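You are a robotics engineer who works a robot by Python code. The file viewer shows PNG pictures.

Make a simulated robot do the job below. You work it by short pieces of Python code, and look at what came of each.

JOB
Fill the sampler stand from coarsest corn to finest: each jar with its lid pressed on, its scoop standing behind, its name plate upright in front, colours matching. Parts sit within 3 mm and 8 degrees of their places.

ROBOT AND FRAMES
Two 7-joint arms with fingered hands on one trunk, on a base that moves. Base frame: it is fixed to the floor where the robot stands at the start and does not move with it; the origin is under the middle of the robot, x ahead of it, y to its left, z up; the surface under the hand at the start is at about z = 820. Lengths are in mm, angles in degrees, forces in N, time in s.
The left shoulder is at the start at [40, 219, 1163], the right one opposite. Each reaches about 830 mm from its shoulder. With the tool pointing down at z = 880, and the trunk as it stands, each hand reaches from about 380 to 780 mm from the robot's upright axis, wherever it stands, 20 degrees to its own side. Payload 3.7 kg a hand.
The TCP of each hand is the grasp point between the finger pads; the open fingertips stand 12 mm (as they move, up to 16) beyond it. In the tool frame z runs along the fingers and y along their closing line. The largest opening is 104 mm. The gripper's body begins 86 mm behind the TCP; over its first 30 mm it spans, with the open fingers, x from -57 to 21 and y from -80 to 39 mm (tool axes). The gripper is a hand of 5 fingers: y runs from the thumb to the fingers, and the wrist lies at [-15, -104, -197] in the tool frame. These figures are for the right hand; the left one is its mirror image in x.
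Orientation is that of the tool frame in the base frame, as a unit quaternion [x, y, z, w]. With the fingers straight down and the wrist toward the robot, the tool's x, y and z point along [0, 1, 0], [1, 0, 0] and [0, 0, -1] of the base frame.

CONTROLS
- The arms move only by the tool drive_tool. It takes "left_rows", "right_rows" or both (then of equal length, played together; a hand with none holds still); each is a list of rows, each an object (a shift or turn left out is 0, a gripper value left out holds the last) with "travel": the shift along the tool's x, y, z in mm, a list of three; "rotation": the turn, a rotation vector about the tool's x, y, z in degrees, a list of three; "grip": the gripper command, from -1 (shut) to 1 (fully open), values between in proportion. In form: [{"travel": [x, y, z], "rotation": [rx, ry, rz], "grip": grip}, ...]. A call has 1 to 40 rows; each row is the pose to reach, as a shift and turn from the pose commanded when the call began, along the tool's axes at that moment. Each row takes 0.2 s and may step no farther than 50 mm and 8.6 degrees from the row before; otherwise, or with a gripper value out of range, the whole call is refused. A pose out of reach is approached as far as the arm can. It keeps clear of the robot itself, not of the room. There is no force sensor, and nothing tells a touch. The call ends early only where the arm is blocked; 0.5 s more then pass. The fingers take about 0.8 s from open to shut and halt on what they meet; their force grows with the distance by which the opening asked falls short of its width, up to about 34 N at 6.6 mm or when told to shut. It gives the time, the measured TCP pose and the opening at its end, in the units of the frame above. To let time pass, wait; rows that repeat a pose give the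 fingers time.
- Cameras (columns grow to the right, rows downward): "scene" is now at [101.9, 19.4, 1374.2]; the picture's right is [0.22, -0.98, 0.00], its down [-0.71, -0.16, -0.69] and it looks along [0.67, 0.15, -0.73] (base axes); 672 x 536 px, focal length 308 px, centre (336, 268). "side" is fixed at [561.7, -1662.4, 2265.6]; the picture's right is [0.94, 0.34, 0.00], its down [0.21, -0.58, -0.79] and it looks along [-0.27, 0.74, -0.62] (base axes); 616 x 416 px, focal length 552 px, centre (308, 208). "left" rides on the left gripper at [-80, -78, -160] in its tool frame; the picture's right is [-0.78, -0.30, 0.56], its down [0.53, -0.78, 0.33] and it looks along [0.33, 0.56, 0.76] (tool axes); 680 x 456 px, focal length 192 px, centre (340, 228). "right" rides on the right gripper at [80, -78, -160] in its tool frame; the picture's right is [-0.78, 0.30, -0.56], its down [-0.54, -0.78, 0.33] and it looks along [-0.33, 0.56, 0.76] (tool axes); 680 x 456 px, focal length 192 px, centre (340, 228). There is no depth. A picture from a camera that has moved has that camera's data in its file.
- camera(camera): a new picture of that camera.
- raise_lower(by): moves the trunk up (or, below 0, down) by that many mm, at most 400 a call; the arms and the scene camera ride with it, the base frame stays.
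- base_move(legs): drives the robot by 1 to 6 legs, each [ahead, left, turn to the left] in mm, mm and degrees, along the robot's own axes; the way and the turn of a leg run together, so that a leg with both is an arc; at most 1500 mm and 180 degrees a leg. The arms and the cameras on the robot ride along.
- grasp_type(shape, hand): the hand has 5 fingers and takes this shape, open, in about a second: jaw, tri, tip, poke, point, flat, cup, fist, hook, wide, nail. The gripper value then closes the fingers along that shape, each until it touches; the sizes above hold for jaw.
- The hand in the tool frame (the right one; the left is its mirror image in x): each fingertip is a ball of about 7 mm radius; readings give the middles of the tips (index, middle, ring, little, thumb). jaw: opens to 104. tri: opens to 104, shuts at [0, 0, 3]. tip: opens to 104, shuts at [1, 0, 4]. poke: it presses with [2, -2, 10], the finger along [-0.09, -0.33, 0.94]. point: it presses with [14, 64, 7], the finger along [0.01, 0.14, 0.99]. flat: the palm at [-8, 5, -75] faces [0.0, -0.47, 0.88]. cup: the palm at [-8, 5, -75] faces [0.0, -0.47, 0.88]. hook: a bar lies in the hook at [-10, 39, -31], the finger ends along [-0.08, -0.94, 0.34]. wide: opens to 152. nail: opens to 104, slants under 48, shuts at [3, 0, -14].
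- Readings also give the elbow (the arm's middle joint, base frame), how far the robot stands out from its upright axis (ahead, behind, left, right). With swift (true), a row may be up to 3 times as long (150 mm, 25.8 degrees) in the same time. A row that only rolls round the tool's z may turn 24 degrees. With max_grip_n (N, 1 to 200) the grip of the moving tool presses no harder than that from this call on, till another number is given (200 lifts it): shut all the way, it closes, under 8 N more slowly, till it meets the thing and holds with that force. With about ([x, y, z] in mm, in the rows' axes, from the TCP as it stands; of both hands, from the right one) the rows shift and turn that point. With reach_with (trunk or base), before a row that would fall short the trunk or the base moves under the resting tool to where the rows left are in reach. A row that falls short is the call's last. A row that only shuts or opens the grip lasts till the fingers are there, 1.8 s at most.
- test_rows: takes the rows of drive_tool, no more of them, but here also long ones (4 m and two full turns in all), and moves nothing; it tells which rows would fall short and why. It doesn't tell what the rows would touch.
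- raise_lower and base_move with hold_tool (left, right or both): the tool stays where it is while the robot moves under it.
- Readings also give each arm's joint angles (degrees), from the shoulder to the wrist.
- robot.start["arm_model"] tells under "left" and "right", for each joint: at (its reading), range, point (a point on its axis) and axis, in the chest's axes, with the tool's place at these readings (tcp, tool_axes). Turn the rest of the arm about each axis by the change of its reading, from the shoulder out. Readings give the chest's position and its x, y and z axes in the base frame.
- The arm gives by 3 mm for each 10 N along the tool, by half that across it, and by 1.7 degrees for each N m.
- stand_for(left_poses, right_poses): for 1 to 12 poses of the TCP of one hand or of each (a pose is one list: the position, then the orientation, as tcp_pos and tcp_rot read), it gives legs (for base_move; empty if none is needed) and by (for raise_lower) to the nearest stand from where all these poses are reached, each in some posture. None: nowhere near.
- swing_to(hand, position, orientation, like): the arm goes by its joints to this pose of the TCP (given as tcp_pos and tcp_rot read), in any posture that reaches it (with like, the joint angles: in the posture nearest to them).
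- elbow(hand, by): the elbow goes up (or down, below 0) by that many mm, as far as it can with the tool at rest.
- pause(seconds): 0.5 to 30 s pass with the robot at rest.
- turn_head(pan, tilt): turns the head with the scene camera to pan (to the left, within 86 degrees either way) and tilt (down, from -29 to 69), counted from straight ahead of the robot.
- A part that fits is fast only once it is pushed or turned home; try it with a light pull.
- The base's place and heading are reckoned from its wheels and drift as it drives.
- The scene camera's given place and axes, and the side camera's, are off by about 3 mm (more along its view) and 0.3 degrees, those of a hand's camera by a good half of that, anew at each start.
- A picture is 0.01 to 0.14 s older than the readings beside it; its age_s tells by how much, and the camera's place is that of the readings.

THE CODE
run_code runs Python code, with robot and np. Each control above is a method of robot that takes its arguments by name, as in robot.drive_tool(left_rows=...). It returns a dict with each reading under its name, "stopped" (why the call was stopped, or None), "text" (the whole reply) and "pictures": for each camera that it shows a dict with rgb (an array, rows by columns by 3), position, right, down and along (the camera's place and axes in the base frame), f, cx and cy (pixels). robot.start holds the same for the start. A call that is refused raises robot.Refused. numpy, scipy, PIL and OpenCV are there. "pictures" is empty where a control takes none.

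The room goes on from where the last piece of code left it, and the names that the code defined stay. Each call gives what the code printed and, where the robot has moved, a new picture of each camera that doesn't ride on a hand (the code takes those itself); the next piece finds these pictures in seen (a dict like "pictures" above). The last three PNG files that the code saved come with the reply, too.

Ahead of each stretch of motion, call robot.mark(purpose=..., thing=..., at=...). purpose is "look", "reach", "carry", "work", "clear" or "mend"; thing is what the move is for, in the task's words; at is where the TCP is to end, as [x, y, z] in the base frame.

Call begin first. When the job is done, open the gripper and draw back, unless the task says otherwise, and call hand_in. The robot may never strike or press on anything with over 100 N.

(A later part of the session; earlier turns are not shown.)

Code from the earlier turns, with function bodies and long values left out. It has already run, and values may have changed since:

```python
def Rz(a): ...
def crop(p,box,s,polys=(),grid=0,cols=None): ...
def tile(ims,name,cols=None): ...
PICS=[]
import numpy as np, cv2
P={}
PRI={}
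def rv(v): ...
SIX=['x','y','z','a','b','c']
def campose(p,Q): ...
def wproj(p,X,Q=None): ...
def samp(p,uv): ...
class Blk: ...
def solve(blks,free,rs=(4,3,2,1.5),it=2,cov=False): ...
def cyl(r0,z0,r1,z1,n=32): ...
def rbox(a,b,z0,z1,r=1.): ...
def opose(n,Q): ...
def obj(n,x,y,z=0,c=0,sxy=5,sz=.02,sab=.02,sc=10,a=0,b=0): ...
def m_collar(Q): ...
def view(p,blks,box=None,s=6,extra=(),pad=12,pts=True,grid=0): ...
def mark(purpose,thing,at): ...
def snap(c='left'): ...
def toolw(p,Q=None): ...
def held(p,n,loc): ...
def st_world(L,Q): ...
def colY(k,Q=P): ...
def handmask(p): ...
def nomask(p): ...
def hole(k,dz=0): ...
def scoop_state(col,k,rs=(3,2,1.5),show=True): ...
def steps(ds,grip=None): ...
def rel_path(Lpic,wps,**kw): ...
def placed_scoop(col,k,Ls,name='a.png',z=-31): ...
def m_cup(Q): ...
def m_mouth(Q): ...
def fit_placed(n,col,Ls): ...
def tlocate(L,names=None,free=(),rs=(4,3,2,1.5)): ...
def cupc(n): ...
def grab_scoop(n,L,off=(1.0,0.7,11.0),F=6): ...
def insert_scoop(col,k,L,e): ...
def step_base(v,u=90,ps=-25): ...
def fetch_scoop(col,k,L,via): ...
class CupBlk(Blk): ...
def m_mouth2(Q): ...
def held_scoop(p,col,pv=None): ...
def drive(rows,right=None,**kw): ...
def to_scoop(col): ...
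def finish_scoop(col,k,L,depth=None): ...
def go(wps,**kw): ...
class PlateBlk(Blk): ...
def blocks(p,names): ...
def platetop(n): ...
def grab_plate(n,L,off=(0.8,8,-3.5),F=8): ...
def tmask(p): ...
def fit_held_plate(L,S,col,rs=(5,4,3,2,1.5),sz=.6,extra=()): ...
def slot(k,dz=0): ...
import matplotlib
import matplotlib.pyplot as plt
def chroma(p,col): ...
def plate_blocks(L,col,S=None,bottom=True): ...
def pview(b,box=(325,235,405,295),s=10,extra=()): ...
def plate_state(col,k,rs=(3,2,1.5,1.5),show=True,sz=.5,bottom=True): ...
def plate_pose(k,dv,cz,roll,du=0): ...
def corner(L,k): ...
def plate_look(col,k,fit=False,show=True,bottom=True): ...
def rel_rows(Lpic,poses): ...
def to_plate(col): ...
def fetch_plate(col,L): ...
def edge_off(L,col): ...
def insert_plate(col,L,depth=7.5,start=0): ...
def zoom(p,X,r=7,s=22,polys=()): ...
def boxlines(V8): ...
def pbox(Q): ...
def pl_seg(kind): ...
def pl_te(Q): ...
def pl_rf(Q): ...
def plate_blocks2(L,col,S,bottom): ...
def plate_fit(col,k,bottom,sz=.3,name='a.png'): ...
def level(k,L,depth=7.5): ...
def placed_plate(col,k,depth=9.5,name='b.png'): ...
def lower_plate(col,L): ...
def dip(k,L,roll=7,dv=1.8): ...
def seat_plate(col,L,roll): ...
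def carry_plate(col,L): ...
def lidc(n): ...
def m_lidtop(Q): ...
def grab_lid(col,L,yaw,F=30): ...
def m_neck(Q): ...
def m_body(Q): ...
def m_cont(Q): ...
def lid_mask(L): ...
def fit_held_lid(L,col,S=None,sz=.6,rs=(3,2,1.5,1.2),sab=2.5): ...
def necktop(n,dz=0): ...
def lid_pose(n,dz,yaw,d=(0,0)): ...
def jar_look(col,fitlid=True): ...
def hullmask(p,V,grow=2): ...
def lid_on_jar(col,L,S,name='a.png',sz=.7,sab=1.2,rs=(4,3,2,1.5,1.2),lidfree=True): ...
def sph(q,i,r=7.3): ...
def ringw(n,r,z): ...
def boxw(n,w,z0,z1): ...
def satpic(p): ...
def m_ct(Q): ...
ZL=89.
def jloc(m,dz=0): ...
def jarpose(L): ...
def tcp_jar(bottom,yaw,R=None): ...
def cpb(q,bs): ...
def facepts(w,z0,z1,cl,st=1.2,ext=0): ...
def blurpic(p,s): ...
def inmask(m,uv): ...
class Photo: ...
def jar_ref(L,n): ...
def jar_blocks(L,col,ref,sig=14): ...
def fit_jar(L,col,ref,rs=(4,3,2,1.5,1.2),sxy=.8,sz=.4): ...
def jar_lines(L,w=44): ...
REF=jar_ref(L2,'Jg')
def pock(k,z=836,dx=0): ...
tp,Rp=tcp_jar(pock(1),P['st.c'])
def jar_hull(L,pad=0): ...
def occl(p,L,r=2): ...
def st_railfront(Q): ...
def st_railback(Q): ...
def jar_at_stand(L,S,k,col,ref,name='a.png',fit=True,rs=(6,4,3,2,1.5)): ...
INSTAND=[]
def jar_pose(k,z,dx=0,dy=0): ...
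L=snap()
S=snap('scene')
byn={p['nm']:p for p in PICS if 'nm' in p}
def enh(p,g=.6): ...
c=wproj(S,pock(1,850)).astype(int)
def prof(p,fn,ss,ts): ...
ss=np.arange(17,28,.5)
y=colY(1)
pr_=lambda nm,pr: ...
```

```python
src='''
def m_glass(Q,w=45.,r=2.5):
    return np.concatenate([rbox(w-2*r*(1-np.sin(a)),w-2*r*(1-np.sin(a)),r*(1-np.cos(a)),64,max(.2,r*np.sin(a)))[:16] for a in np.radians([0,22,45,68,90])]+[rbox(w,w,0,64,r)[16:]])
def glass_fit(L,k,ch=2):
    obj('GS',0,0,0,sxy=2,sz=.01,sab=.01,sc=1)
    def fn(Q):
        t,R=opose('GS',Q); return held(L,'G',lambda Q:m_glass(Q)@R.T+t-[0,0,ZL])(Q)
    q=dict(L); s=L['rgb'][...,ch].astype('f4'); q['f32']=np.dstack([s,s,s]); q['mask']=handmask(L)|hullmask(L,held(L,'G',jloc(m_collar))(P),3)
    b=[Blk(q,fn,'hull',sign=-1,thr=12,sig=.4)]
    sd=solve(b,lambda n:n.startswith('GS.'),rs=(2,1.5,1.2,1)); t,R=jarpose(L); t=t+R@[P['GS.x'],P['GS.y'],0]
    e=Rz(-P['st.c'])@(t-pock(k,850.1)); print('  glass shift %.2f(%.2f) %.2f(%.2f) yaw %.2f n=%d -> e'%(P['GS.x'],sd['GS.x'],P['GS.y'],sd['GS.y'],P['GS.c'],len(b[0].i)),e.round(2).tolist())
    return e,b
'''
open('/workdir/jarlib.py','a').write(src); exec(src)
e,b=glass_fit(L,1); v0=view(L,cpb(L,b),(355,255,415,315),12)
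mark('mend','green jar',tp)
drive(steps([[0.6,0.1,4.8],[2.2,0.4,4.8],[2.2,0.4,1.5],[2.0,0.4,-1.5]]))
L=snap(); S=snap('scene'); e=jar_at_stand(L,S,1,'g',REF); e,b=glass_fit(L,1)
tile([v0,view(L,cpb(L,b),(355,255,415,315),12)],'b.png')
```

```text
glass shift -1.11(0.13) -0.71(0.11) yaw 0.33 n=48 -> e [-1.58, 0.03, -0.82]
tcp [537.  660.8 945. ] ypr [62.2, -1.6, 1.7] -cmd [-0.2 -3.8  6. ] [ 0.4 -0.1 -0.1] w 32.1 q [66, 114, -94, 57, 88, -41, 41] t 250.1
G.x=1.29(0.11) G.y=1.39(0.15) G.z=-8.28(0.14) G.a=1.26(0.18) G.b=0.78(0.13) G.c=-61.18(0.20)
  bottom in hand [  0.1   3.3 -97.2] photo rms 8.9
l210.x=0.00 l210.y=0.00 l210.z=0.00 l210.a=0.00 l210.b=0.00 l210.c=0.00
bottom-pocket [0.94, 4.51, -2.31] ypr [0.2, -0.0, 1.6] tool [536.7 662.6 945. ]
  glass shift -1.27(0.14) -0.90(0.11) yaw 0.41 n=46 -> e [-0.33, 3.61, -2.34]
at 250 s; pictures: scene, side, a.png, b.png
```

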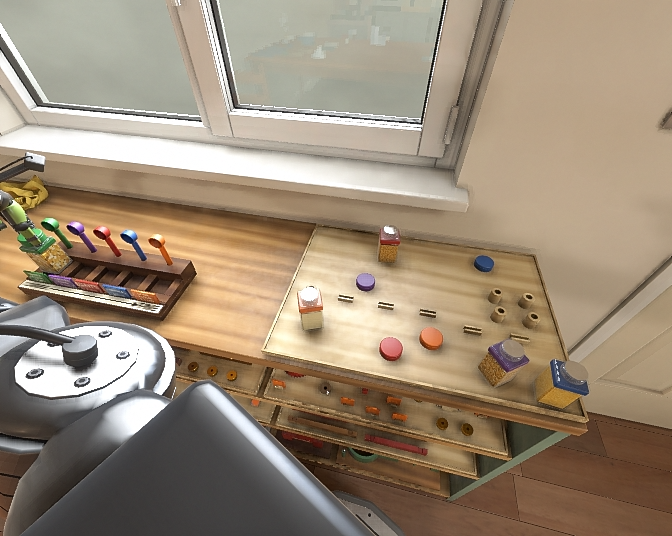

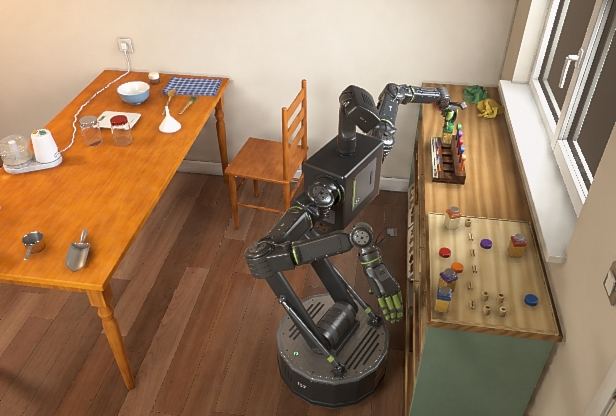

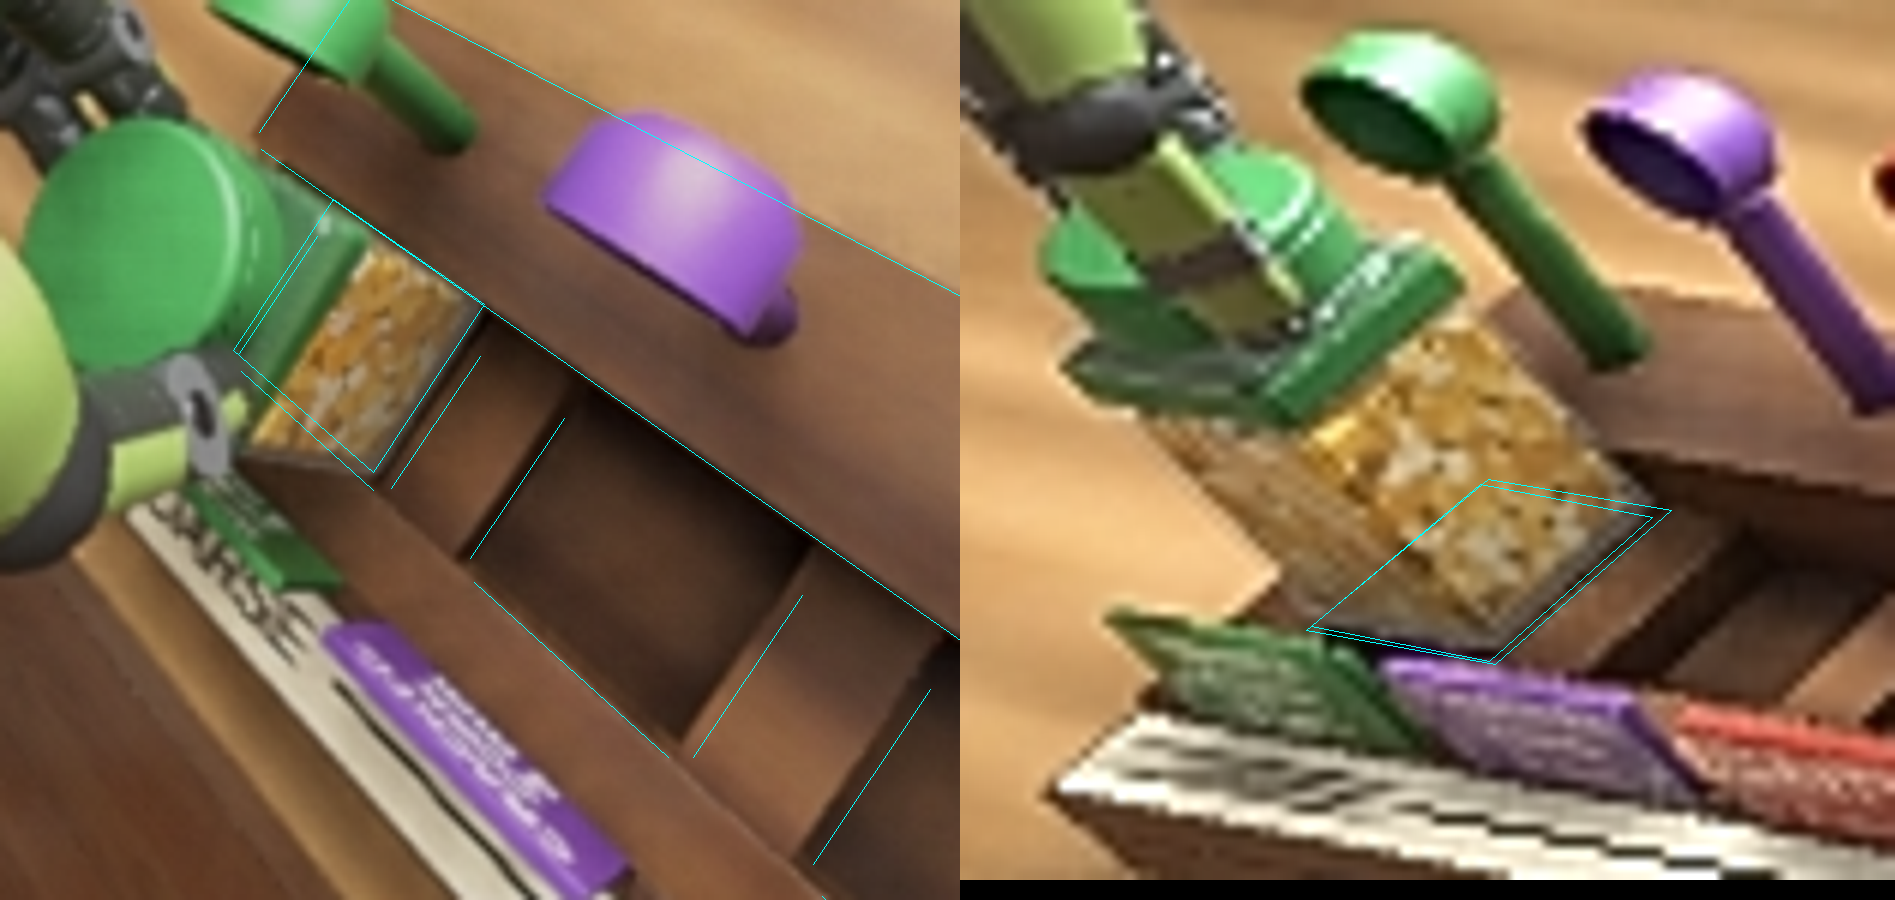

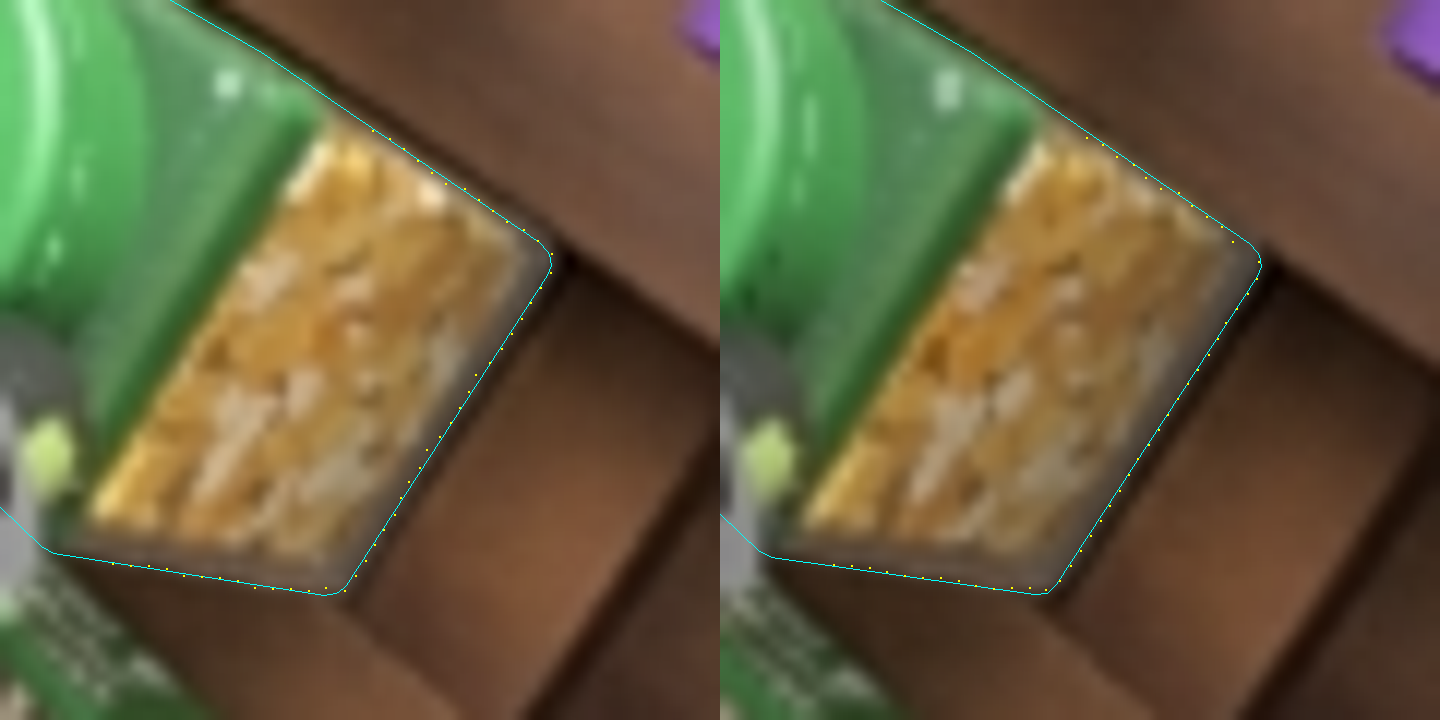

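```python
src='''
def hm(p,V,r):
    c,R=campose(p,P)
    if (((V-c)@R)[:,2]<25).any(): return np.zeros(p['rgb'].shape[:2],bool)
    return hullmask(p,V,r)
def occl(p,L,r=2):
    m=hm(p,jar_hull(L),r)
    for k in range(1,6):
        y=colY(k)
        m|=hm(p,st_world(rbox(5,57,850,879,.5)+[P['sd.sx'],y,0],P),1)
        c=cyl(15,-9,15,10,16); m|=hm(p,st_world(np.c_[c[:,2],c[:,0]+y,c[:,1]+938],P),2)|hm(p,st_world(cyl(6,868,6,930,12)+[0,y,0],P),1)
        if k in INSTAND: m|=hm(p,st_world(np.r_[rbox(46,46,850,917,2),cyl(22,917,22,934)]+[-50,y,0],P),2)
    return m
'''
open('/workdir/jarlib.py','a').write(src); exec(src)
print(occl(L,L).mean())
e=jar_at_stand(L,S,1,'g',REF); e,b=glass_fit(L,1)
def gaps(q,k):
    ss=np.arange(17,28,.5); y=colY(k)
    print('%-12s'%'s',' '.join('%4.1f'%v for v in ss))
    pr_('right fr',prof(q,lambda s,t:st_world([[-50+t,y-s,850.1]],P)[0],ss,np.linspace(-16,-3,15)))
    pr_('right bk',prof(q,lambda s,t:st_world([[-50+t,y-s,850.1]],P)[0],ss,np.linspace(3,16,15)))
    pr_('back',prof(q,lambda s,t:st_world([[-50+s,y+t,868.4]],P)[0],ss,np.linspace(-24,-8,20)))
    pr_('front',prof(q,lambda s,t:st_world([[-50-s,y-21.3,850.1+t]],P)[0],ss,np.linspace(8,35,25)))
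gaps(L,1)
```

```text
0.04836816305469556
G.x=1.31(0.11) G.y=1.47(0.15) G.z=-8.40(0.14) G.a=1.21(0.18) G.b=0.77(0.13) G.c=-61.20(0.20)
  bottom in hand [  0.1   3.4 -97.4] photo rms 8.9
l210.x=0.61(0.35) l210.y=0.97(0.35) l210.z=-1.65(0.31) l210.a=-0.05(0.08) l210.b=0.14(0.08) l210.c=0.00(0.07)
bottom-pocket [0.64, 2.03, -2.22] ypr [0.2, -0.1, 1.5] tool [536.4 660.4 945.2]
  glass shift -1.27(0.14) -0.89(0.11) yaw 0.41 n=46 -> e [-0.63, 1.13, -2.24]
s            17.0 17.5 18.0 18.5 19.0 19.5 20.0 20.5 21.0 21.5 22.0 22.5 23.0 23.5 24.0 24.5 25.0 25.5 26.0 26.5 27.0 27.5
right fr R    120  117  113  107  101   94   87   81   76   69   60   52   49   55   66   77   83   86   87   87   88   88
right fr B     68   67   66   64   62   60   57   56   53   47   37   27   22   24   30   37   40   41   39   38   38   38
right bk R    116  114  109  102   94   86   80   74   66   56   45   37   36   41   50   57   61   62   63   62   62   63
right bk B     69   70   70   67   64   61   58   55   48   38   26   16   13   15   21   26   28   28   27   26   25   25
back R        139  139  139  140  142  145  149  151  148  140  125  109   96   88   85   85   87   89   90   91   91   90
back B         59   59   60   62   66   73   81   87   90   87   78   66   55   49   45   45   45   46   46   47   46   46
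front R       131  125  115  106  100   96   93   93   93   91   84   76   70   67   66   65   65   65   65   64   64   63
front B        75   72   66   61   58   57   57   59   60   58   51   43   36   33   31   30   29   29   29   28   28   28
at 250 s; pictures: a.png
```

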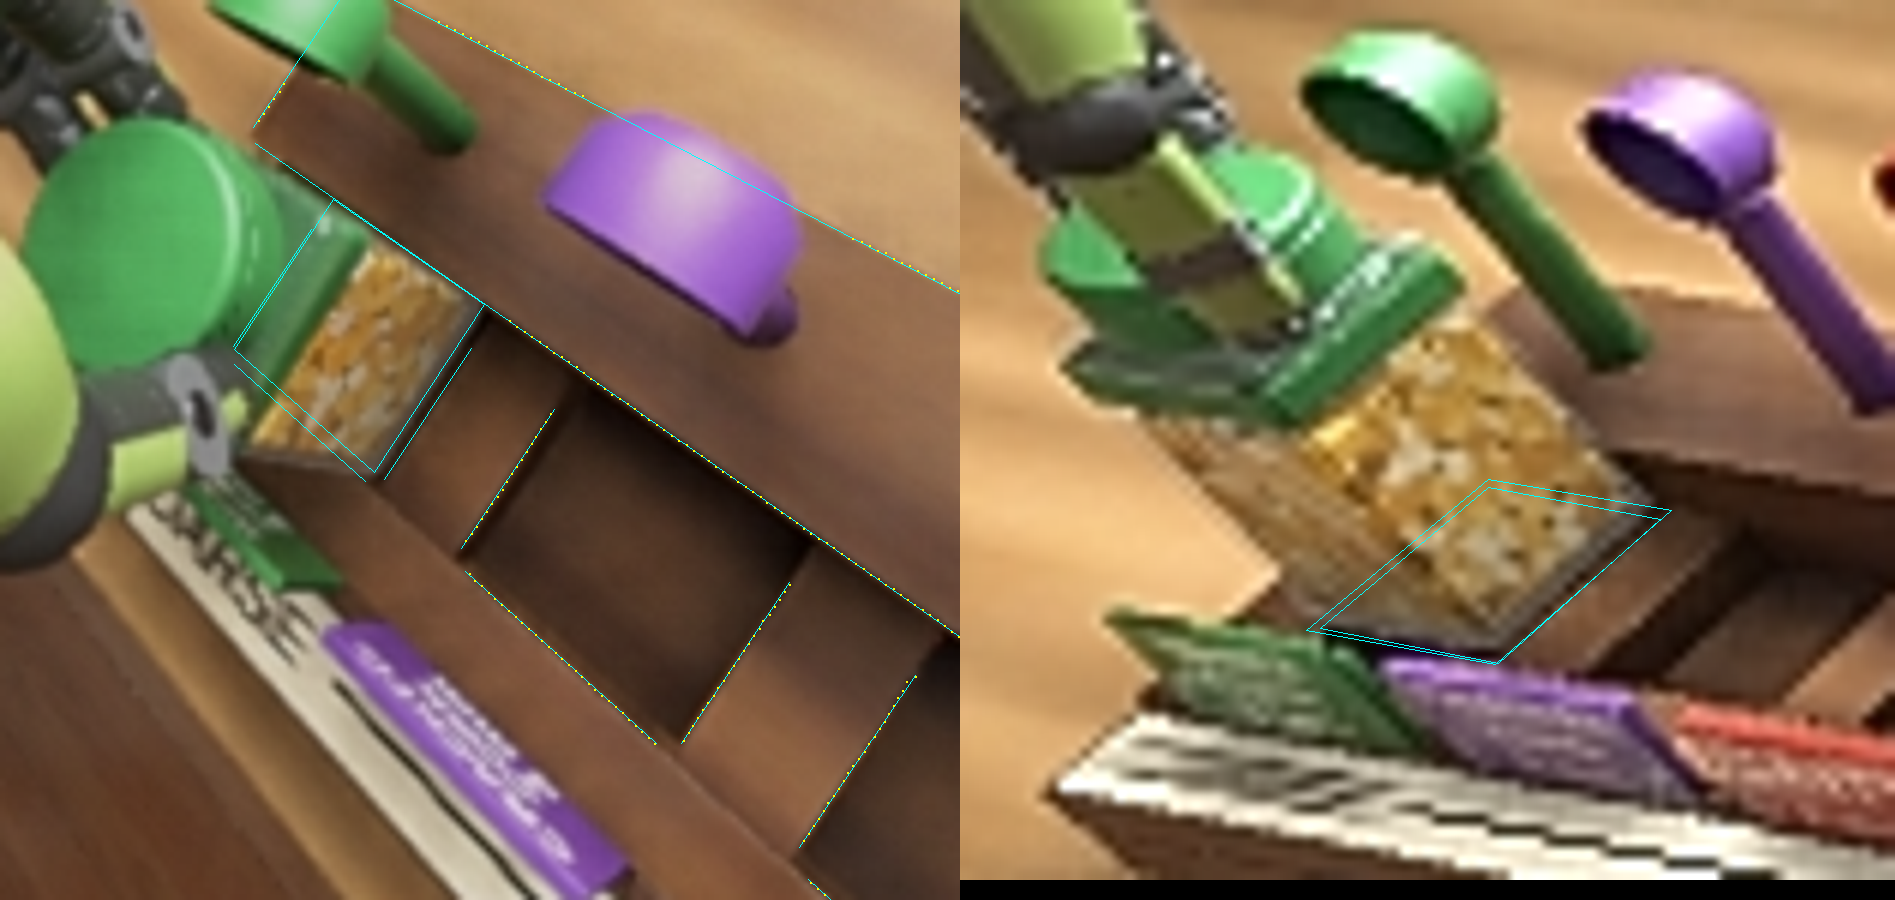

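```python
drive(steps([[0,-0.4,5.2],[0.2,-1.8,5.2],[0.2,-1.8,2.5],[0.2,-1.6,-0.5]]))
L=snap(); S=snap('scene'); P['G.z']=-7.8; e=jar_at_stand(L,S,1,'g',REF); e,b=glass_fit(L,1); gaps(L,1)
```

```text
tcp [537.6 657.9 944.4] ypr [62.2, -1.6, 1.7] -cmd [ 0.2 -5.1  5.9] [ 0.4 -0.1 -0.1] w 32.4 q [66, 115, -94, 58, 87, -41, 42] t 251.2
G.x=1.61(0.11) G.y=0.99(0.13) G.z=-7.89(0.14) G.a=3.69(0.18) G.b=0.72(0.13) G.c=-58.80(0.19)
  bottom in hand [  0.5   6.7 -96.7] photo rms 9.4
l212.x=0.46(0.35) l212.y=0.97(0.35) l212.z=0.32(0.31) l212.a=0.01(0.08) l212.b=0.06(0.08) l212.c=0.01(0.07)
bottom-pocket [-0.61, 1.6, -1.59] ypr [2.6, 2.0, 2.7] tool [537.8 657.9 945.2]
  glass shift -1.10(0.16) -0.58(0.11) yaw -0.32 n=42 -> e [-1.68, 0.97, -1.59]
s            17.0 17.5 18.0 18.5 19.0 19.5 20.0 20.5 21.0 21.5 22.0 22.5 23.0 23.5 24.0 24.5 25.0 25.5 26.0 26.5 27.0 27.5
right fr R    136  134  130  124  117  110  103   96   91   84   74   65   61   66   77   89   97  101  102  102  103  103
right fr B     80   80   78   76   73   70   68   66   64   58   49   37   30   30   37   44   48   48   47   46   45   45
right bk R    124  122  118  112  105   98   92   85   75   63   50   42   41   49   60   70   76   78   78   78   77   77
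right bk B     75   77   77   76   73   71   68   63   55   43   29   18   14   18   25   32   35   35   34   33   32   32
back R        150  150  149  150  152  155  158  158  151  139  123  109   99   93   92   95   98  102  104  105  106  105
back B         68   68   69   71   74   80   88   92   92   85   75   65   57   52   50   51   53   54   55   55   55   55
front R       149  147  141  134  126  118  112  110  109  108  103   94   84   77   72   70   69   70   71   71   72   72
front B        79   80   78   74   71   68   66   67   70   70   67   58   48   40   35   33   32   32   32   33   33   33
at 251 s; pictures: scene, side, a.png
```

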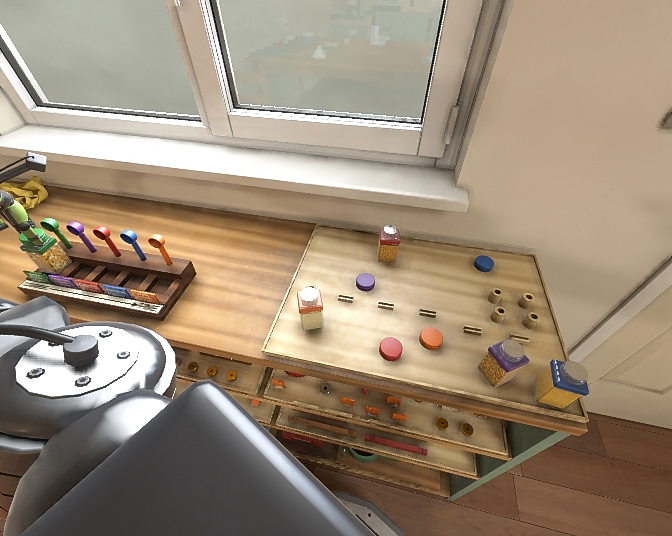

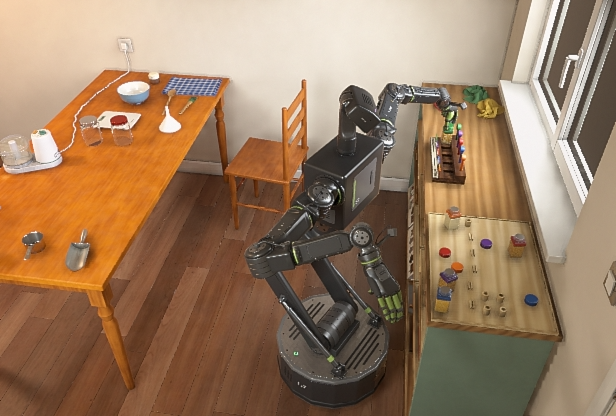

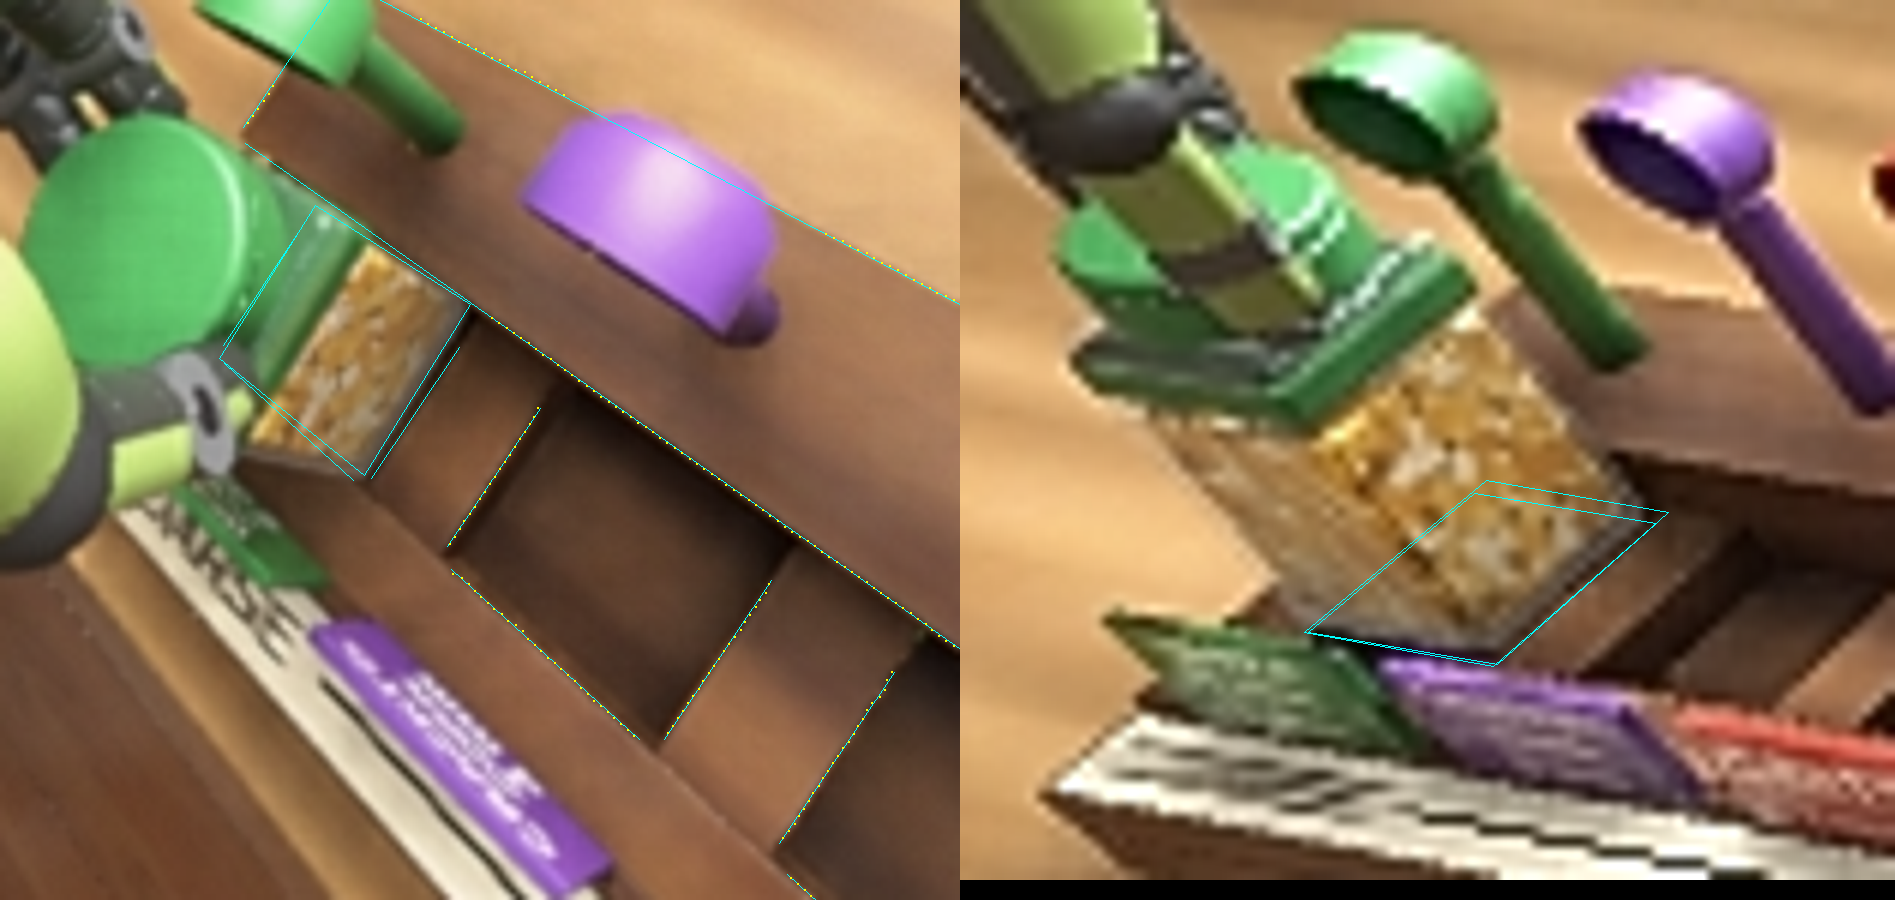

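```python
byn={p['nm']:p for p in PICS if 'nm' in p}
def fit_jar(L,col,ref,rs=(4,3,2,1.5,1.2),sxy=.8,sz=.4):
    for k,s in zip(SIX,(sxy,sxy,sz,3,3,2)): PRI['G.'+k]=(P['G.'+k],s)
    if 'gz' in ref: PRI['G.z']=(ref['gz'],.03)
    b=jar_blocks(L,col,ref); sd=solve(b,lambda k:k.startswith('G.'),rs=rs,it=3)
    t,R=opose('G',P); print('G',[round(float(P['G.'+k]),2) for k in SIX],'bottom in hand',(t-ZL*R[:,2]).round(2),'rms',(b[2].res(P).std()*b[2].sig).round(1)); return b
REF['gz']=-7.2
def corners(L,k,w=45):
    t,R=jarpose(L); t=t+R@[P['GS.x'],P['GS.y'],0]; R=R@Rz(P['GS.c']); s=w/2
    C=(np.array([[-s,s,0],[-s,-s,0],[s,-s,0],[s,s,0]])@R.T+t-pock(k,850.1))@Rz(P['st.c']); print('  FL,FR,BR,BL',C.round(1).tolist())
for k in ['l206','l208','l210','l212']:
    q=byn[k]; P['G.a']={'l206':.2,'l208':.7,'l210':1.2,'l212':3.7}[k]; P['G.c']=-61 if k!='l212' else -58.8
    jar_at_stand(q,None,1,'g',REF,name=None); glass_fit(q,1); corners(q,1)
```

```text
G [0.96, 0.65, -7.21, 0.31, 1.19, -61.2] bottom in hand [ -0.9   1.1 -96.2] rms 8.3
l206.x=0.16(0.36) l206.y=0.72(0.37) l206.z=-1.94(0.32) l206.a=0.02(0.08) l206.b=0.10(0.08) l206.c=0.11(0.07)
bottom-pocket [-0.06, 0.88, 4.45] ypr [0.2, -0.6, 0.4] tool [534.4 661.6 950.7]
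  glass shift -1.23(0.14) -1.27(0.11) yaw 0.96 n=49 -> e [-1.28, -0.4, 4.43]
  FL,FR,BR,BL [[-24.3, 21.6, 4.3], [-23.3, -23.4, 4.0], [21.7, -22.4, 4.5], [20.7, 22.6, 4.8]]
G [1.1, 0.63, -7.21, 0.87, 1.24, -61.0] bottom in hand [ -0.8   2.  -96.2] rms 8.7
l208.x=0.98(0.35) l208.y=0.93(0.36) l208.z=-0.44(0.31) l208.a=-0.03(0.08) l208.b=0.08(0.08) l208.c=-0.02(0.07)
bottom-pocket [-0.31, 0.5, 0.14] ypr [0.4, -0.1, 0.7] tool [534.8 660.7 946.4]
  glass shift -1.09(0.14) -0.78(0.11) yaw 0.31 n=47 -> e [-1.4, -0.28, 0.13]
  FL,FR,BR,BL [[-24.2, 21.9, 0.3], [-23.6, -23.1, -0.2], [21.4, -22.5, -0.1], [20.8, 22.5, 0.5]]
G [0.95, 0.89, -7.21, 1.41, 0.71, -61.04] bottom in hand [ -0.2   3.1 -96.2] rms 9.1
l210.x=0.61(0.35) l210.y=0.97(0.35) l210.z=-1.65(0.31) l210.a=-0.05(0.08) l210.b=0.14(0.08) l210.c=0.00(0.07)
bottom-pocket [0.72, 1.63, -1.02] ypr [0.3, 0.0, 1.6] tool [536.4 660.4 945.2]
  glass shift -1.28(0.15) -0.87(0.11) yaw 0.34 n=47 -> e [-0.55, 0.75, -1.05]
  FL,FR,BR,BL [[-23.3, 23.0, -0.4], [-22.8, -22.0, -1.7], [22.2, -21.5, -1.7], [21.7, 23.5, -0.4]]
G [1.35, 0.64, -7.2, 3.73, 0.59, -58.6] bottom in hand [  0.4   6.4 -96. ] rms 9.4
l212.x=0.46(0.35) l212.y=0.97(0.35) l212.z=0.32(0.31) l212.a=0.01(0.08) l212.b=0.06(0.08) l212.c=0.01(0.07)
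bottom-pocket [-0.42, 1.4, -0.9] ypr [2.8, 1.9, 2.9] tool [537.8 657.9 945.2]
  glass shift -1.16(0.16) -0.59(0.11) yaw -0.54 n=44 -> e [-1.54, 0.76, -0.9]
  FL,FR,BR,BL [[-24.9, 22.3, 1.0], [-23.1, -22.6, -1.4], [21.8, -20.8, -2.8], [20.0, 24.1, -0.4]]
at 251 s; pictures: none, as the robot has not moved
```

```python
def jar_pose(k,z,dx=0,dy=0,roll=0,pitch=0,dz=0):
    R=rv([roll,pitch,0])@Rz(P['st.c']-GSH[2]); b=st_world([[-50+dx,colY(k)+dy,z]],P)[0]-R@[GSH[0],GSH[1],0]
    p,Rt=tcp_jar(b,0,R); return p+[0,0,dz],Rt
GSH=[-1.2,-0.8,0.3]
tw,Rw=toolw(L)
drive(rel_rows(L,[(tw+[0,0,5],Rw),(tw+[0,0,9.5],Rw),jar_pose(1,853.8,0.4,0,roll=2.5,dz=5.2)]))
L=snap(); S=snap('scene'); e=jar_at_stand(L,S,1,'g',REF); e,b=glass_fit(L,1); corners(L,1)
```

```text
tcp [536.1 659.5 949.4] ypr [59.1, -3.0, 0.8] -cmd [-0.  -3.6  1. ] [0.  0.3 0.1] w 32.4 q [68, 116, -94, 58, 90, -40, 35] t 252.4
G [0.94, 0.63, -7.21, 1.68, 0.8, -59.47] bottom in hand [ -0.3   3.2 -96.2] rms 9.1
l214.x=1.61(0.35) l214.y=0.71(0.36) l214.z=-1.53(0.31) l214.a=-0.05(0.07) l214.b=0.02(0.08) l214.c=0.08(0.07)
bottom-pocket [1.56, -0.18, 3.68] ypr [-1.0, -1.1, 1.0] tool [535.1 659.7 949.9]
  glass shift -1.25(0.15) -0.78(0.11) yaw 0.27 n=45 -> e [0.3, -0.93, 3.65]
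  FL,FR,BR,BL [[-21.9, 21.9, 3.6], [-22.5, -23.1, 2.8], [22.5, -23.7, 3.7], [23.1, 21.3, 4.5]]
at 252 s; pictures: scene, side, a.png
```

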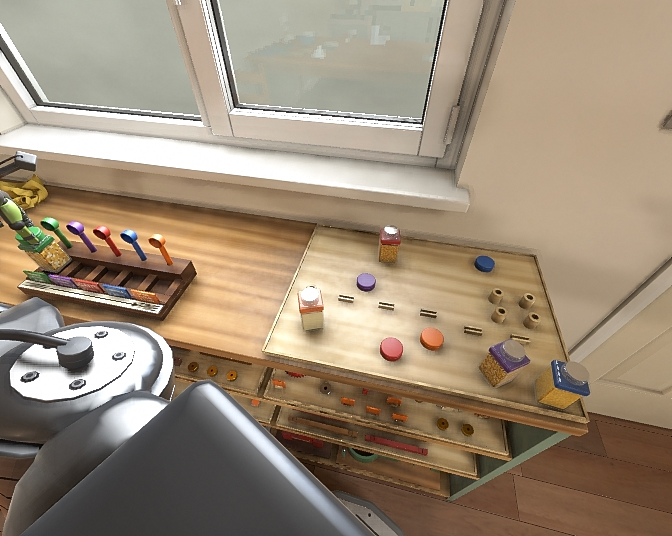

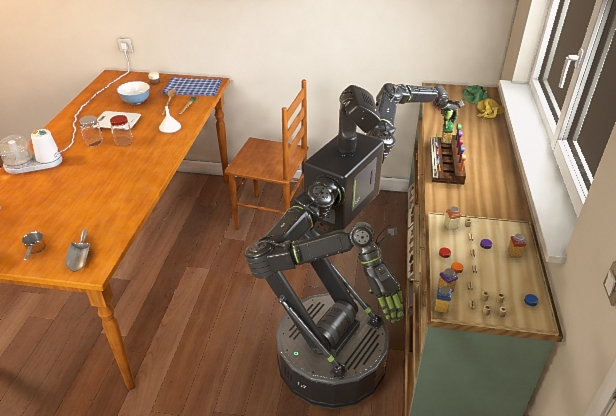

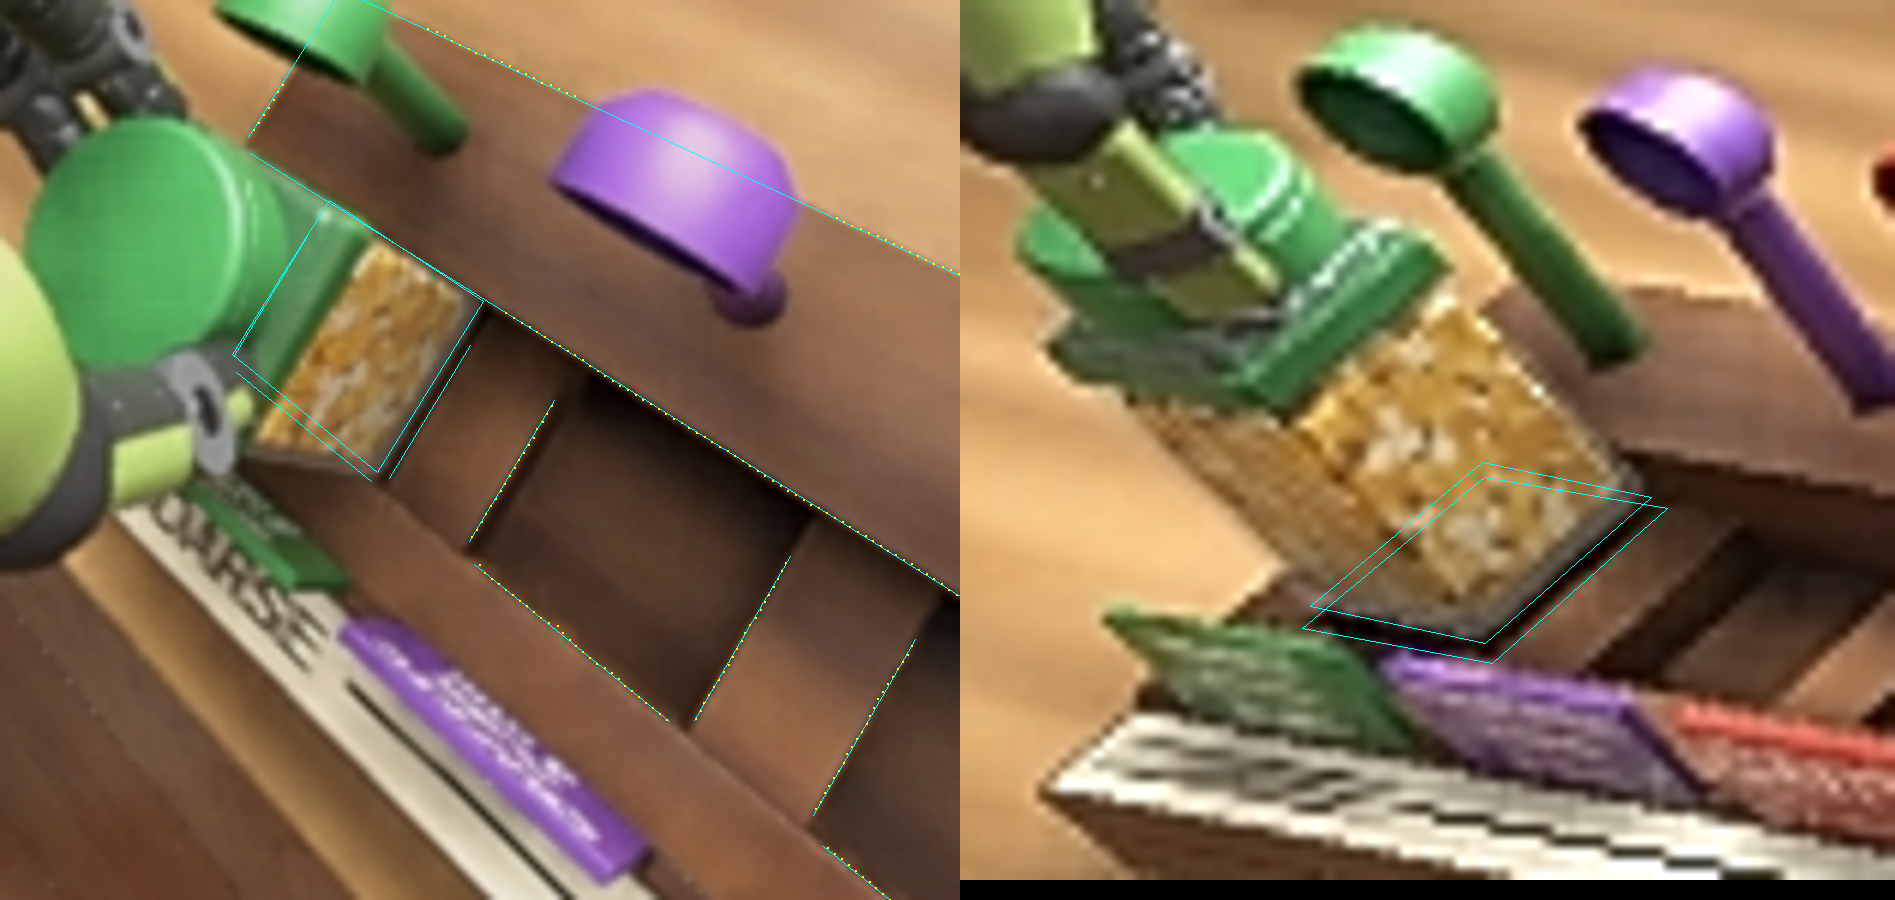

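```python
GSH=[-1.25,-0.8,0.3]
drive(rel_rows(L,[jar_pose(1,852.6,0.2,-0.1,roll=1.4,pitch=-.7),jar_pose(1,850.6,0.2,-0.1,roll=1.4,pitch=-.7),jar_pose(1,847.8,0.2,-0.1,roll=1.4,pitch=-.7)]))
L=snap(); S=snap('scene'); e=jar_at_stand(L,S,1,'g',REF); e,b=glass_fit(L,1); corners(L,1)
```

```text
tcp [536.2 660.4 945.4] ypr [59.8, -2.9, 1.4] -cmd [-0.5 -2.9  3. ] [0.2 0.1 0.1] w 32.4 q [68, 116, -94, 58, 90, -39, 37] t 253.4
G [0.93, 1.17, -7.21, 1.77, 0.78, -59.95] bottom in hand [ -0.3   3.9 -96.2] rms 8.9
l216.x=-0.14(0.35) l216.y=0.54(0.36) l216.z=-2.15(0.31) l216.a=-0.06(0.08) l216.b=0.04(0.08) l216.c=0.13(0.07)
bottom-pocket [1.59, 0.05, 0.73] ypr [-0.9, -0.9, 1.6] tool [535.8 658.7 947. ]
  glass shift -1.43(0.15) -0.47(0.11) yaw 0.07 n=46 -> e [0.15, -0.39, 0.7]
  FL,FR,BR,BL [[-22.0, 22.4, 1.0], [-22.7, -22.5, -0.3], [22.3, -23.2, 0.4], [23.0, 21.8, 1.7]]
at 253 s; pictures: scene, side, a.png
```

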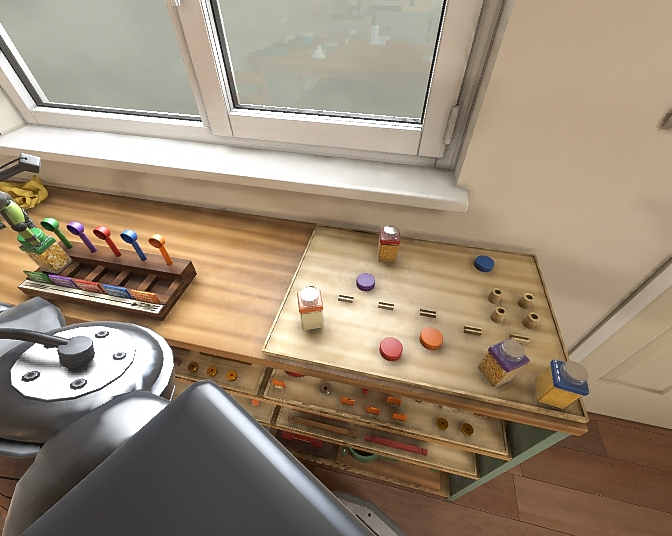

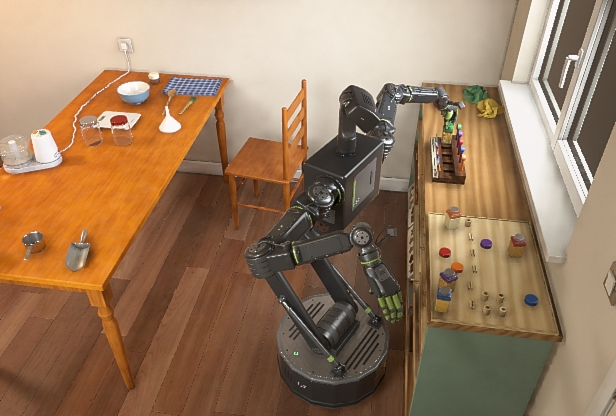

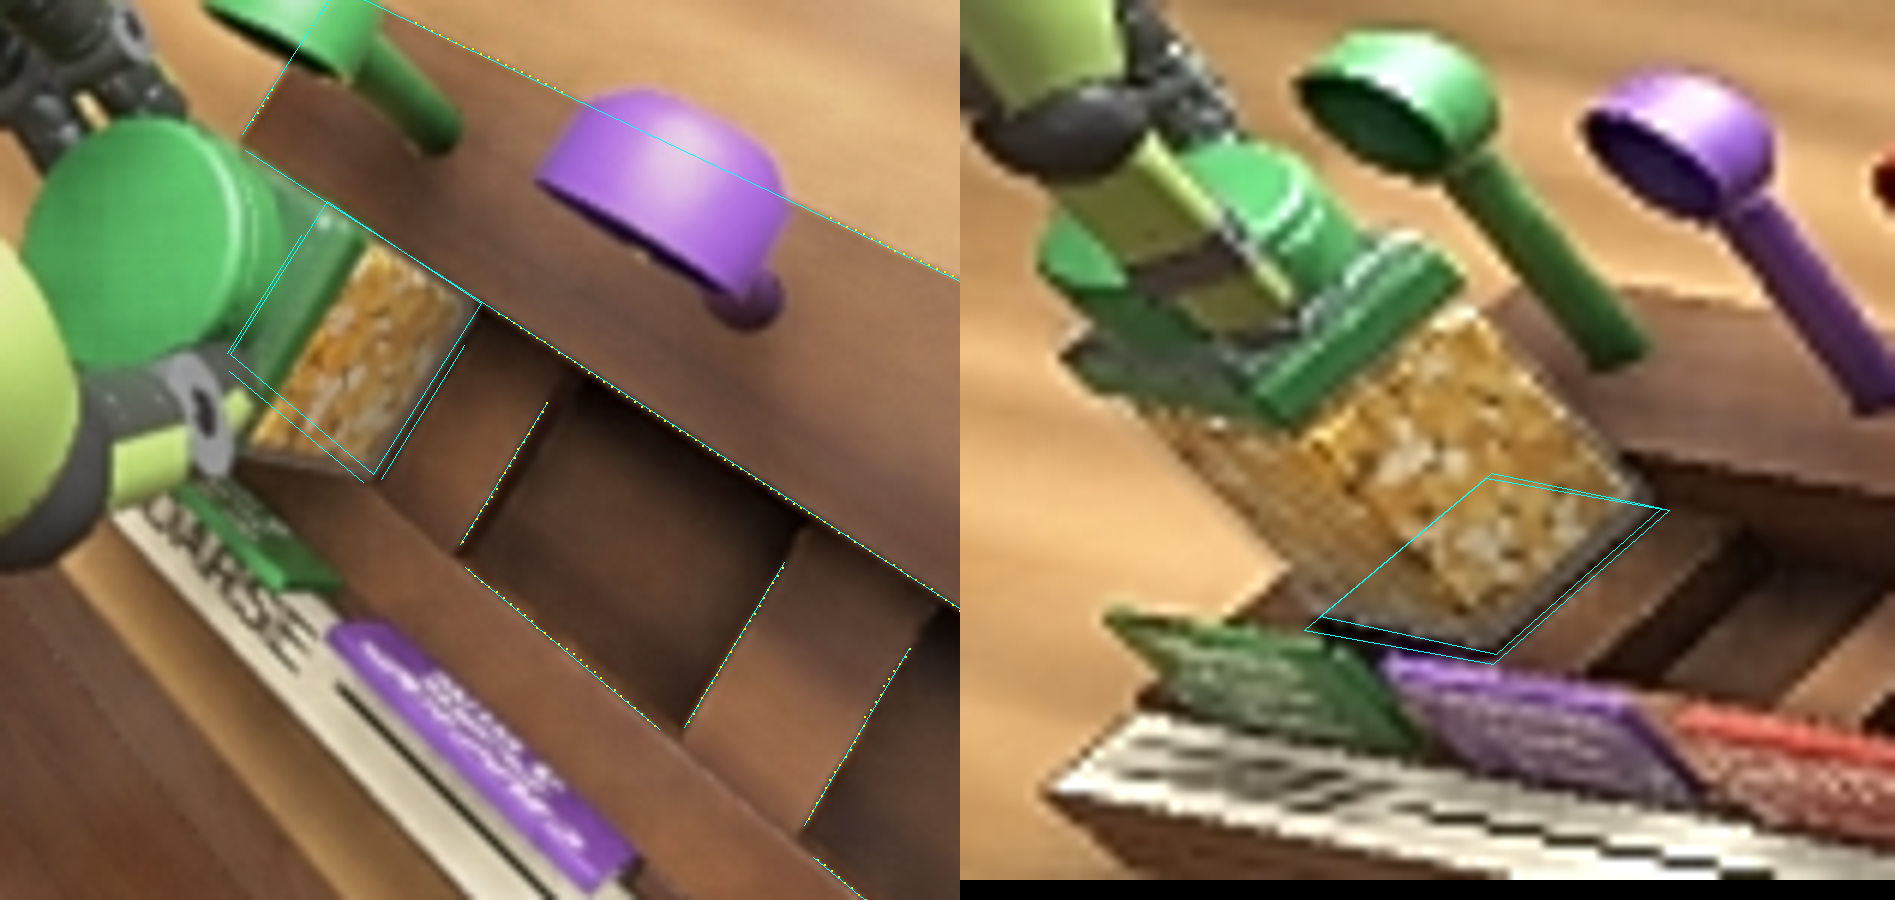

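```python
GSH=[-1.3,-0.65,0.2]
tw,Rw=toolw(L); off=2.2
kw=dict(roll=4.5,pitch=-1.0,dz=off)
drive(rel_rows(L,[(tw+[0,0,4],Rw),jar_pose(1,853.2,0.8,1.3,**kw),jar_pose(1,851.5,0.9,1.3,**kw),jar_pose(1,849.4,0.9,1.3,**kw)]))
L=snap(); S=snap('scene'); e=jar_at_stand(L,S,1,'g',REF); e,b=glass_fit(L,1); corners(L,1)
```

```text
tcp [535.7 656.5 944.9] ypr [60.5, -2.7, 4.1] -cmd [-1.4 -3.9  2. ] [0.  0.4 0.1] w 32.3 q [64, 117, -94, 63, 83, -37, 46] t 255.1
G [1.09, 1.62, -7.21, 2.07, 1.0, -60.84] bottom in hand [ -0.5   4.8 -96.1] rms 11.0
l218.x=0.64(0.34) l218.y=0.77(0.35) l218.z=-1.63(0.30) l218.a=0.02(0.07) l218.b=0.10(0.08) l218.c=0.07(0.07)
bottom-pocket [1.45, 2.31, 0.12] ypr [-1.0, -0.4, 4.2] tool [536.7 656.3 946.1]
  glass shift -1.11(0.16) -1.11(0.11) yaw 0.42 n=45 -> e [0.31, 1.23, 0.03]
  FL,FR,BR,BL [[-22.0, 23.9, 1.5], [-22.4, -21.0, -1.8], [22.6, -21.5, -1.4], [23.0, 23.4, 1.8]]
at 255 s; pictures: scene, side, a.png
```

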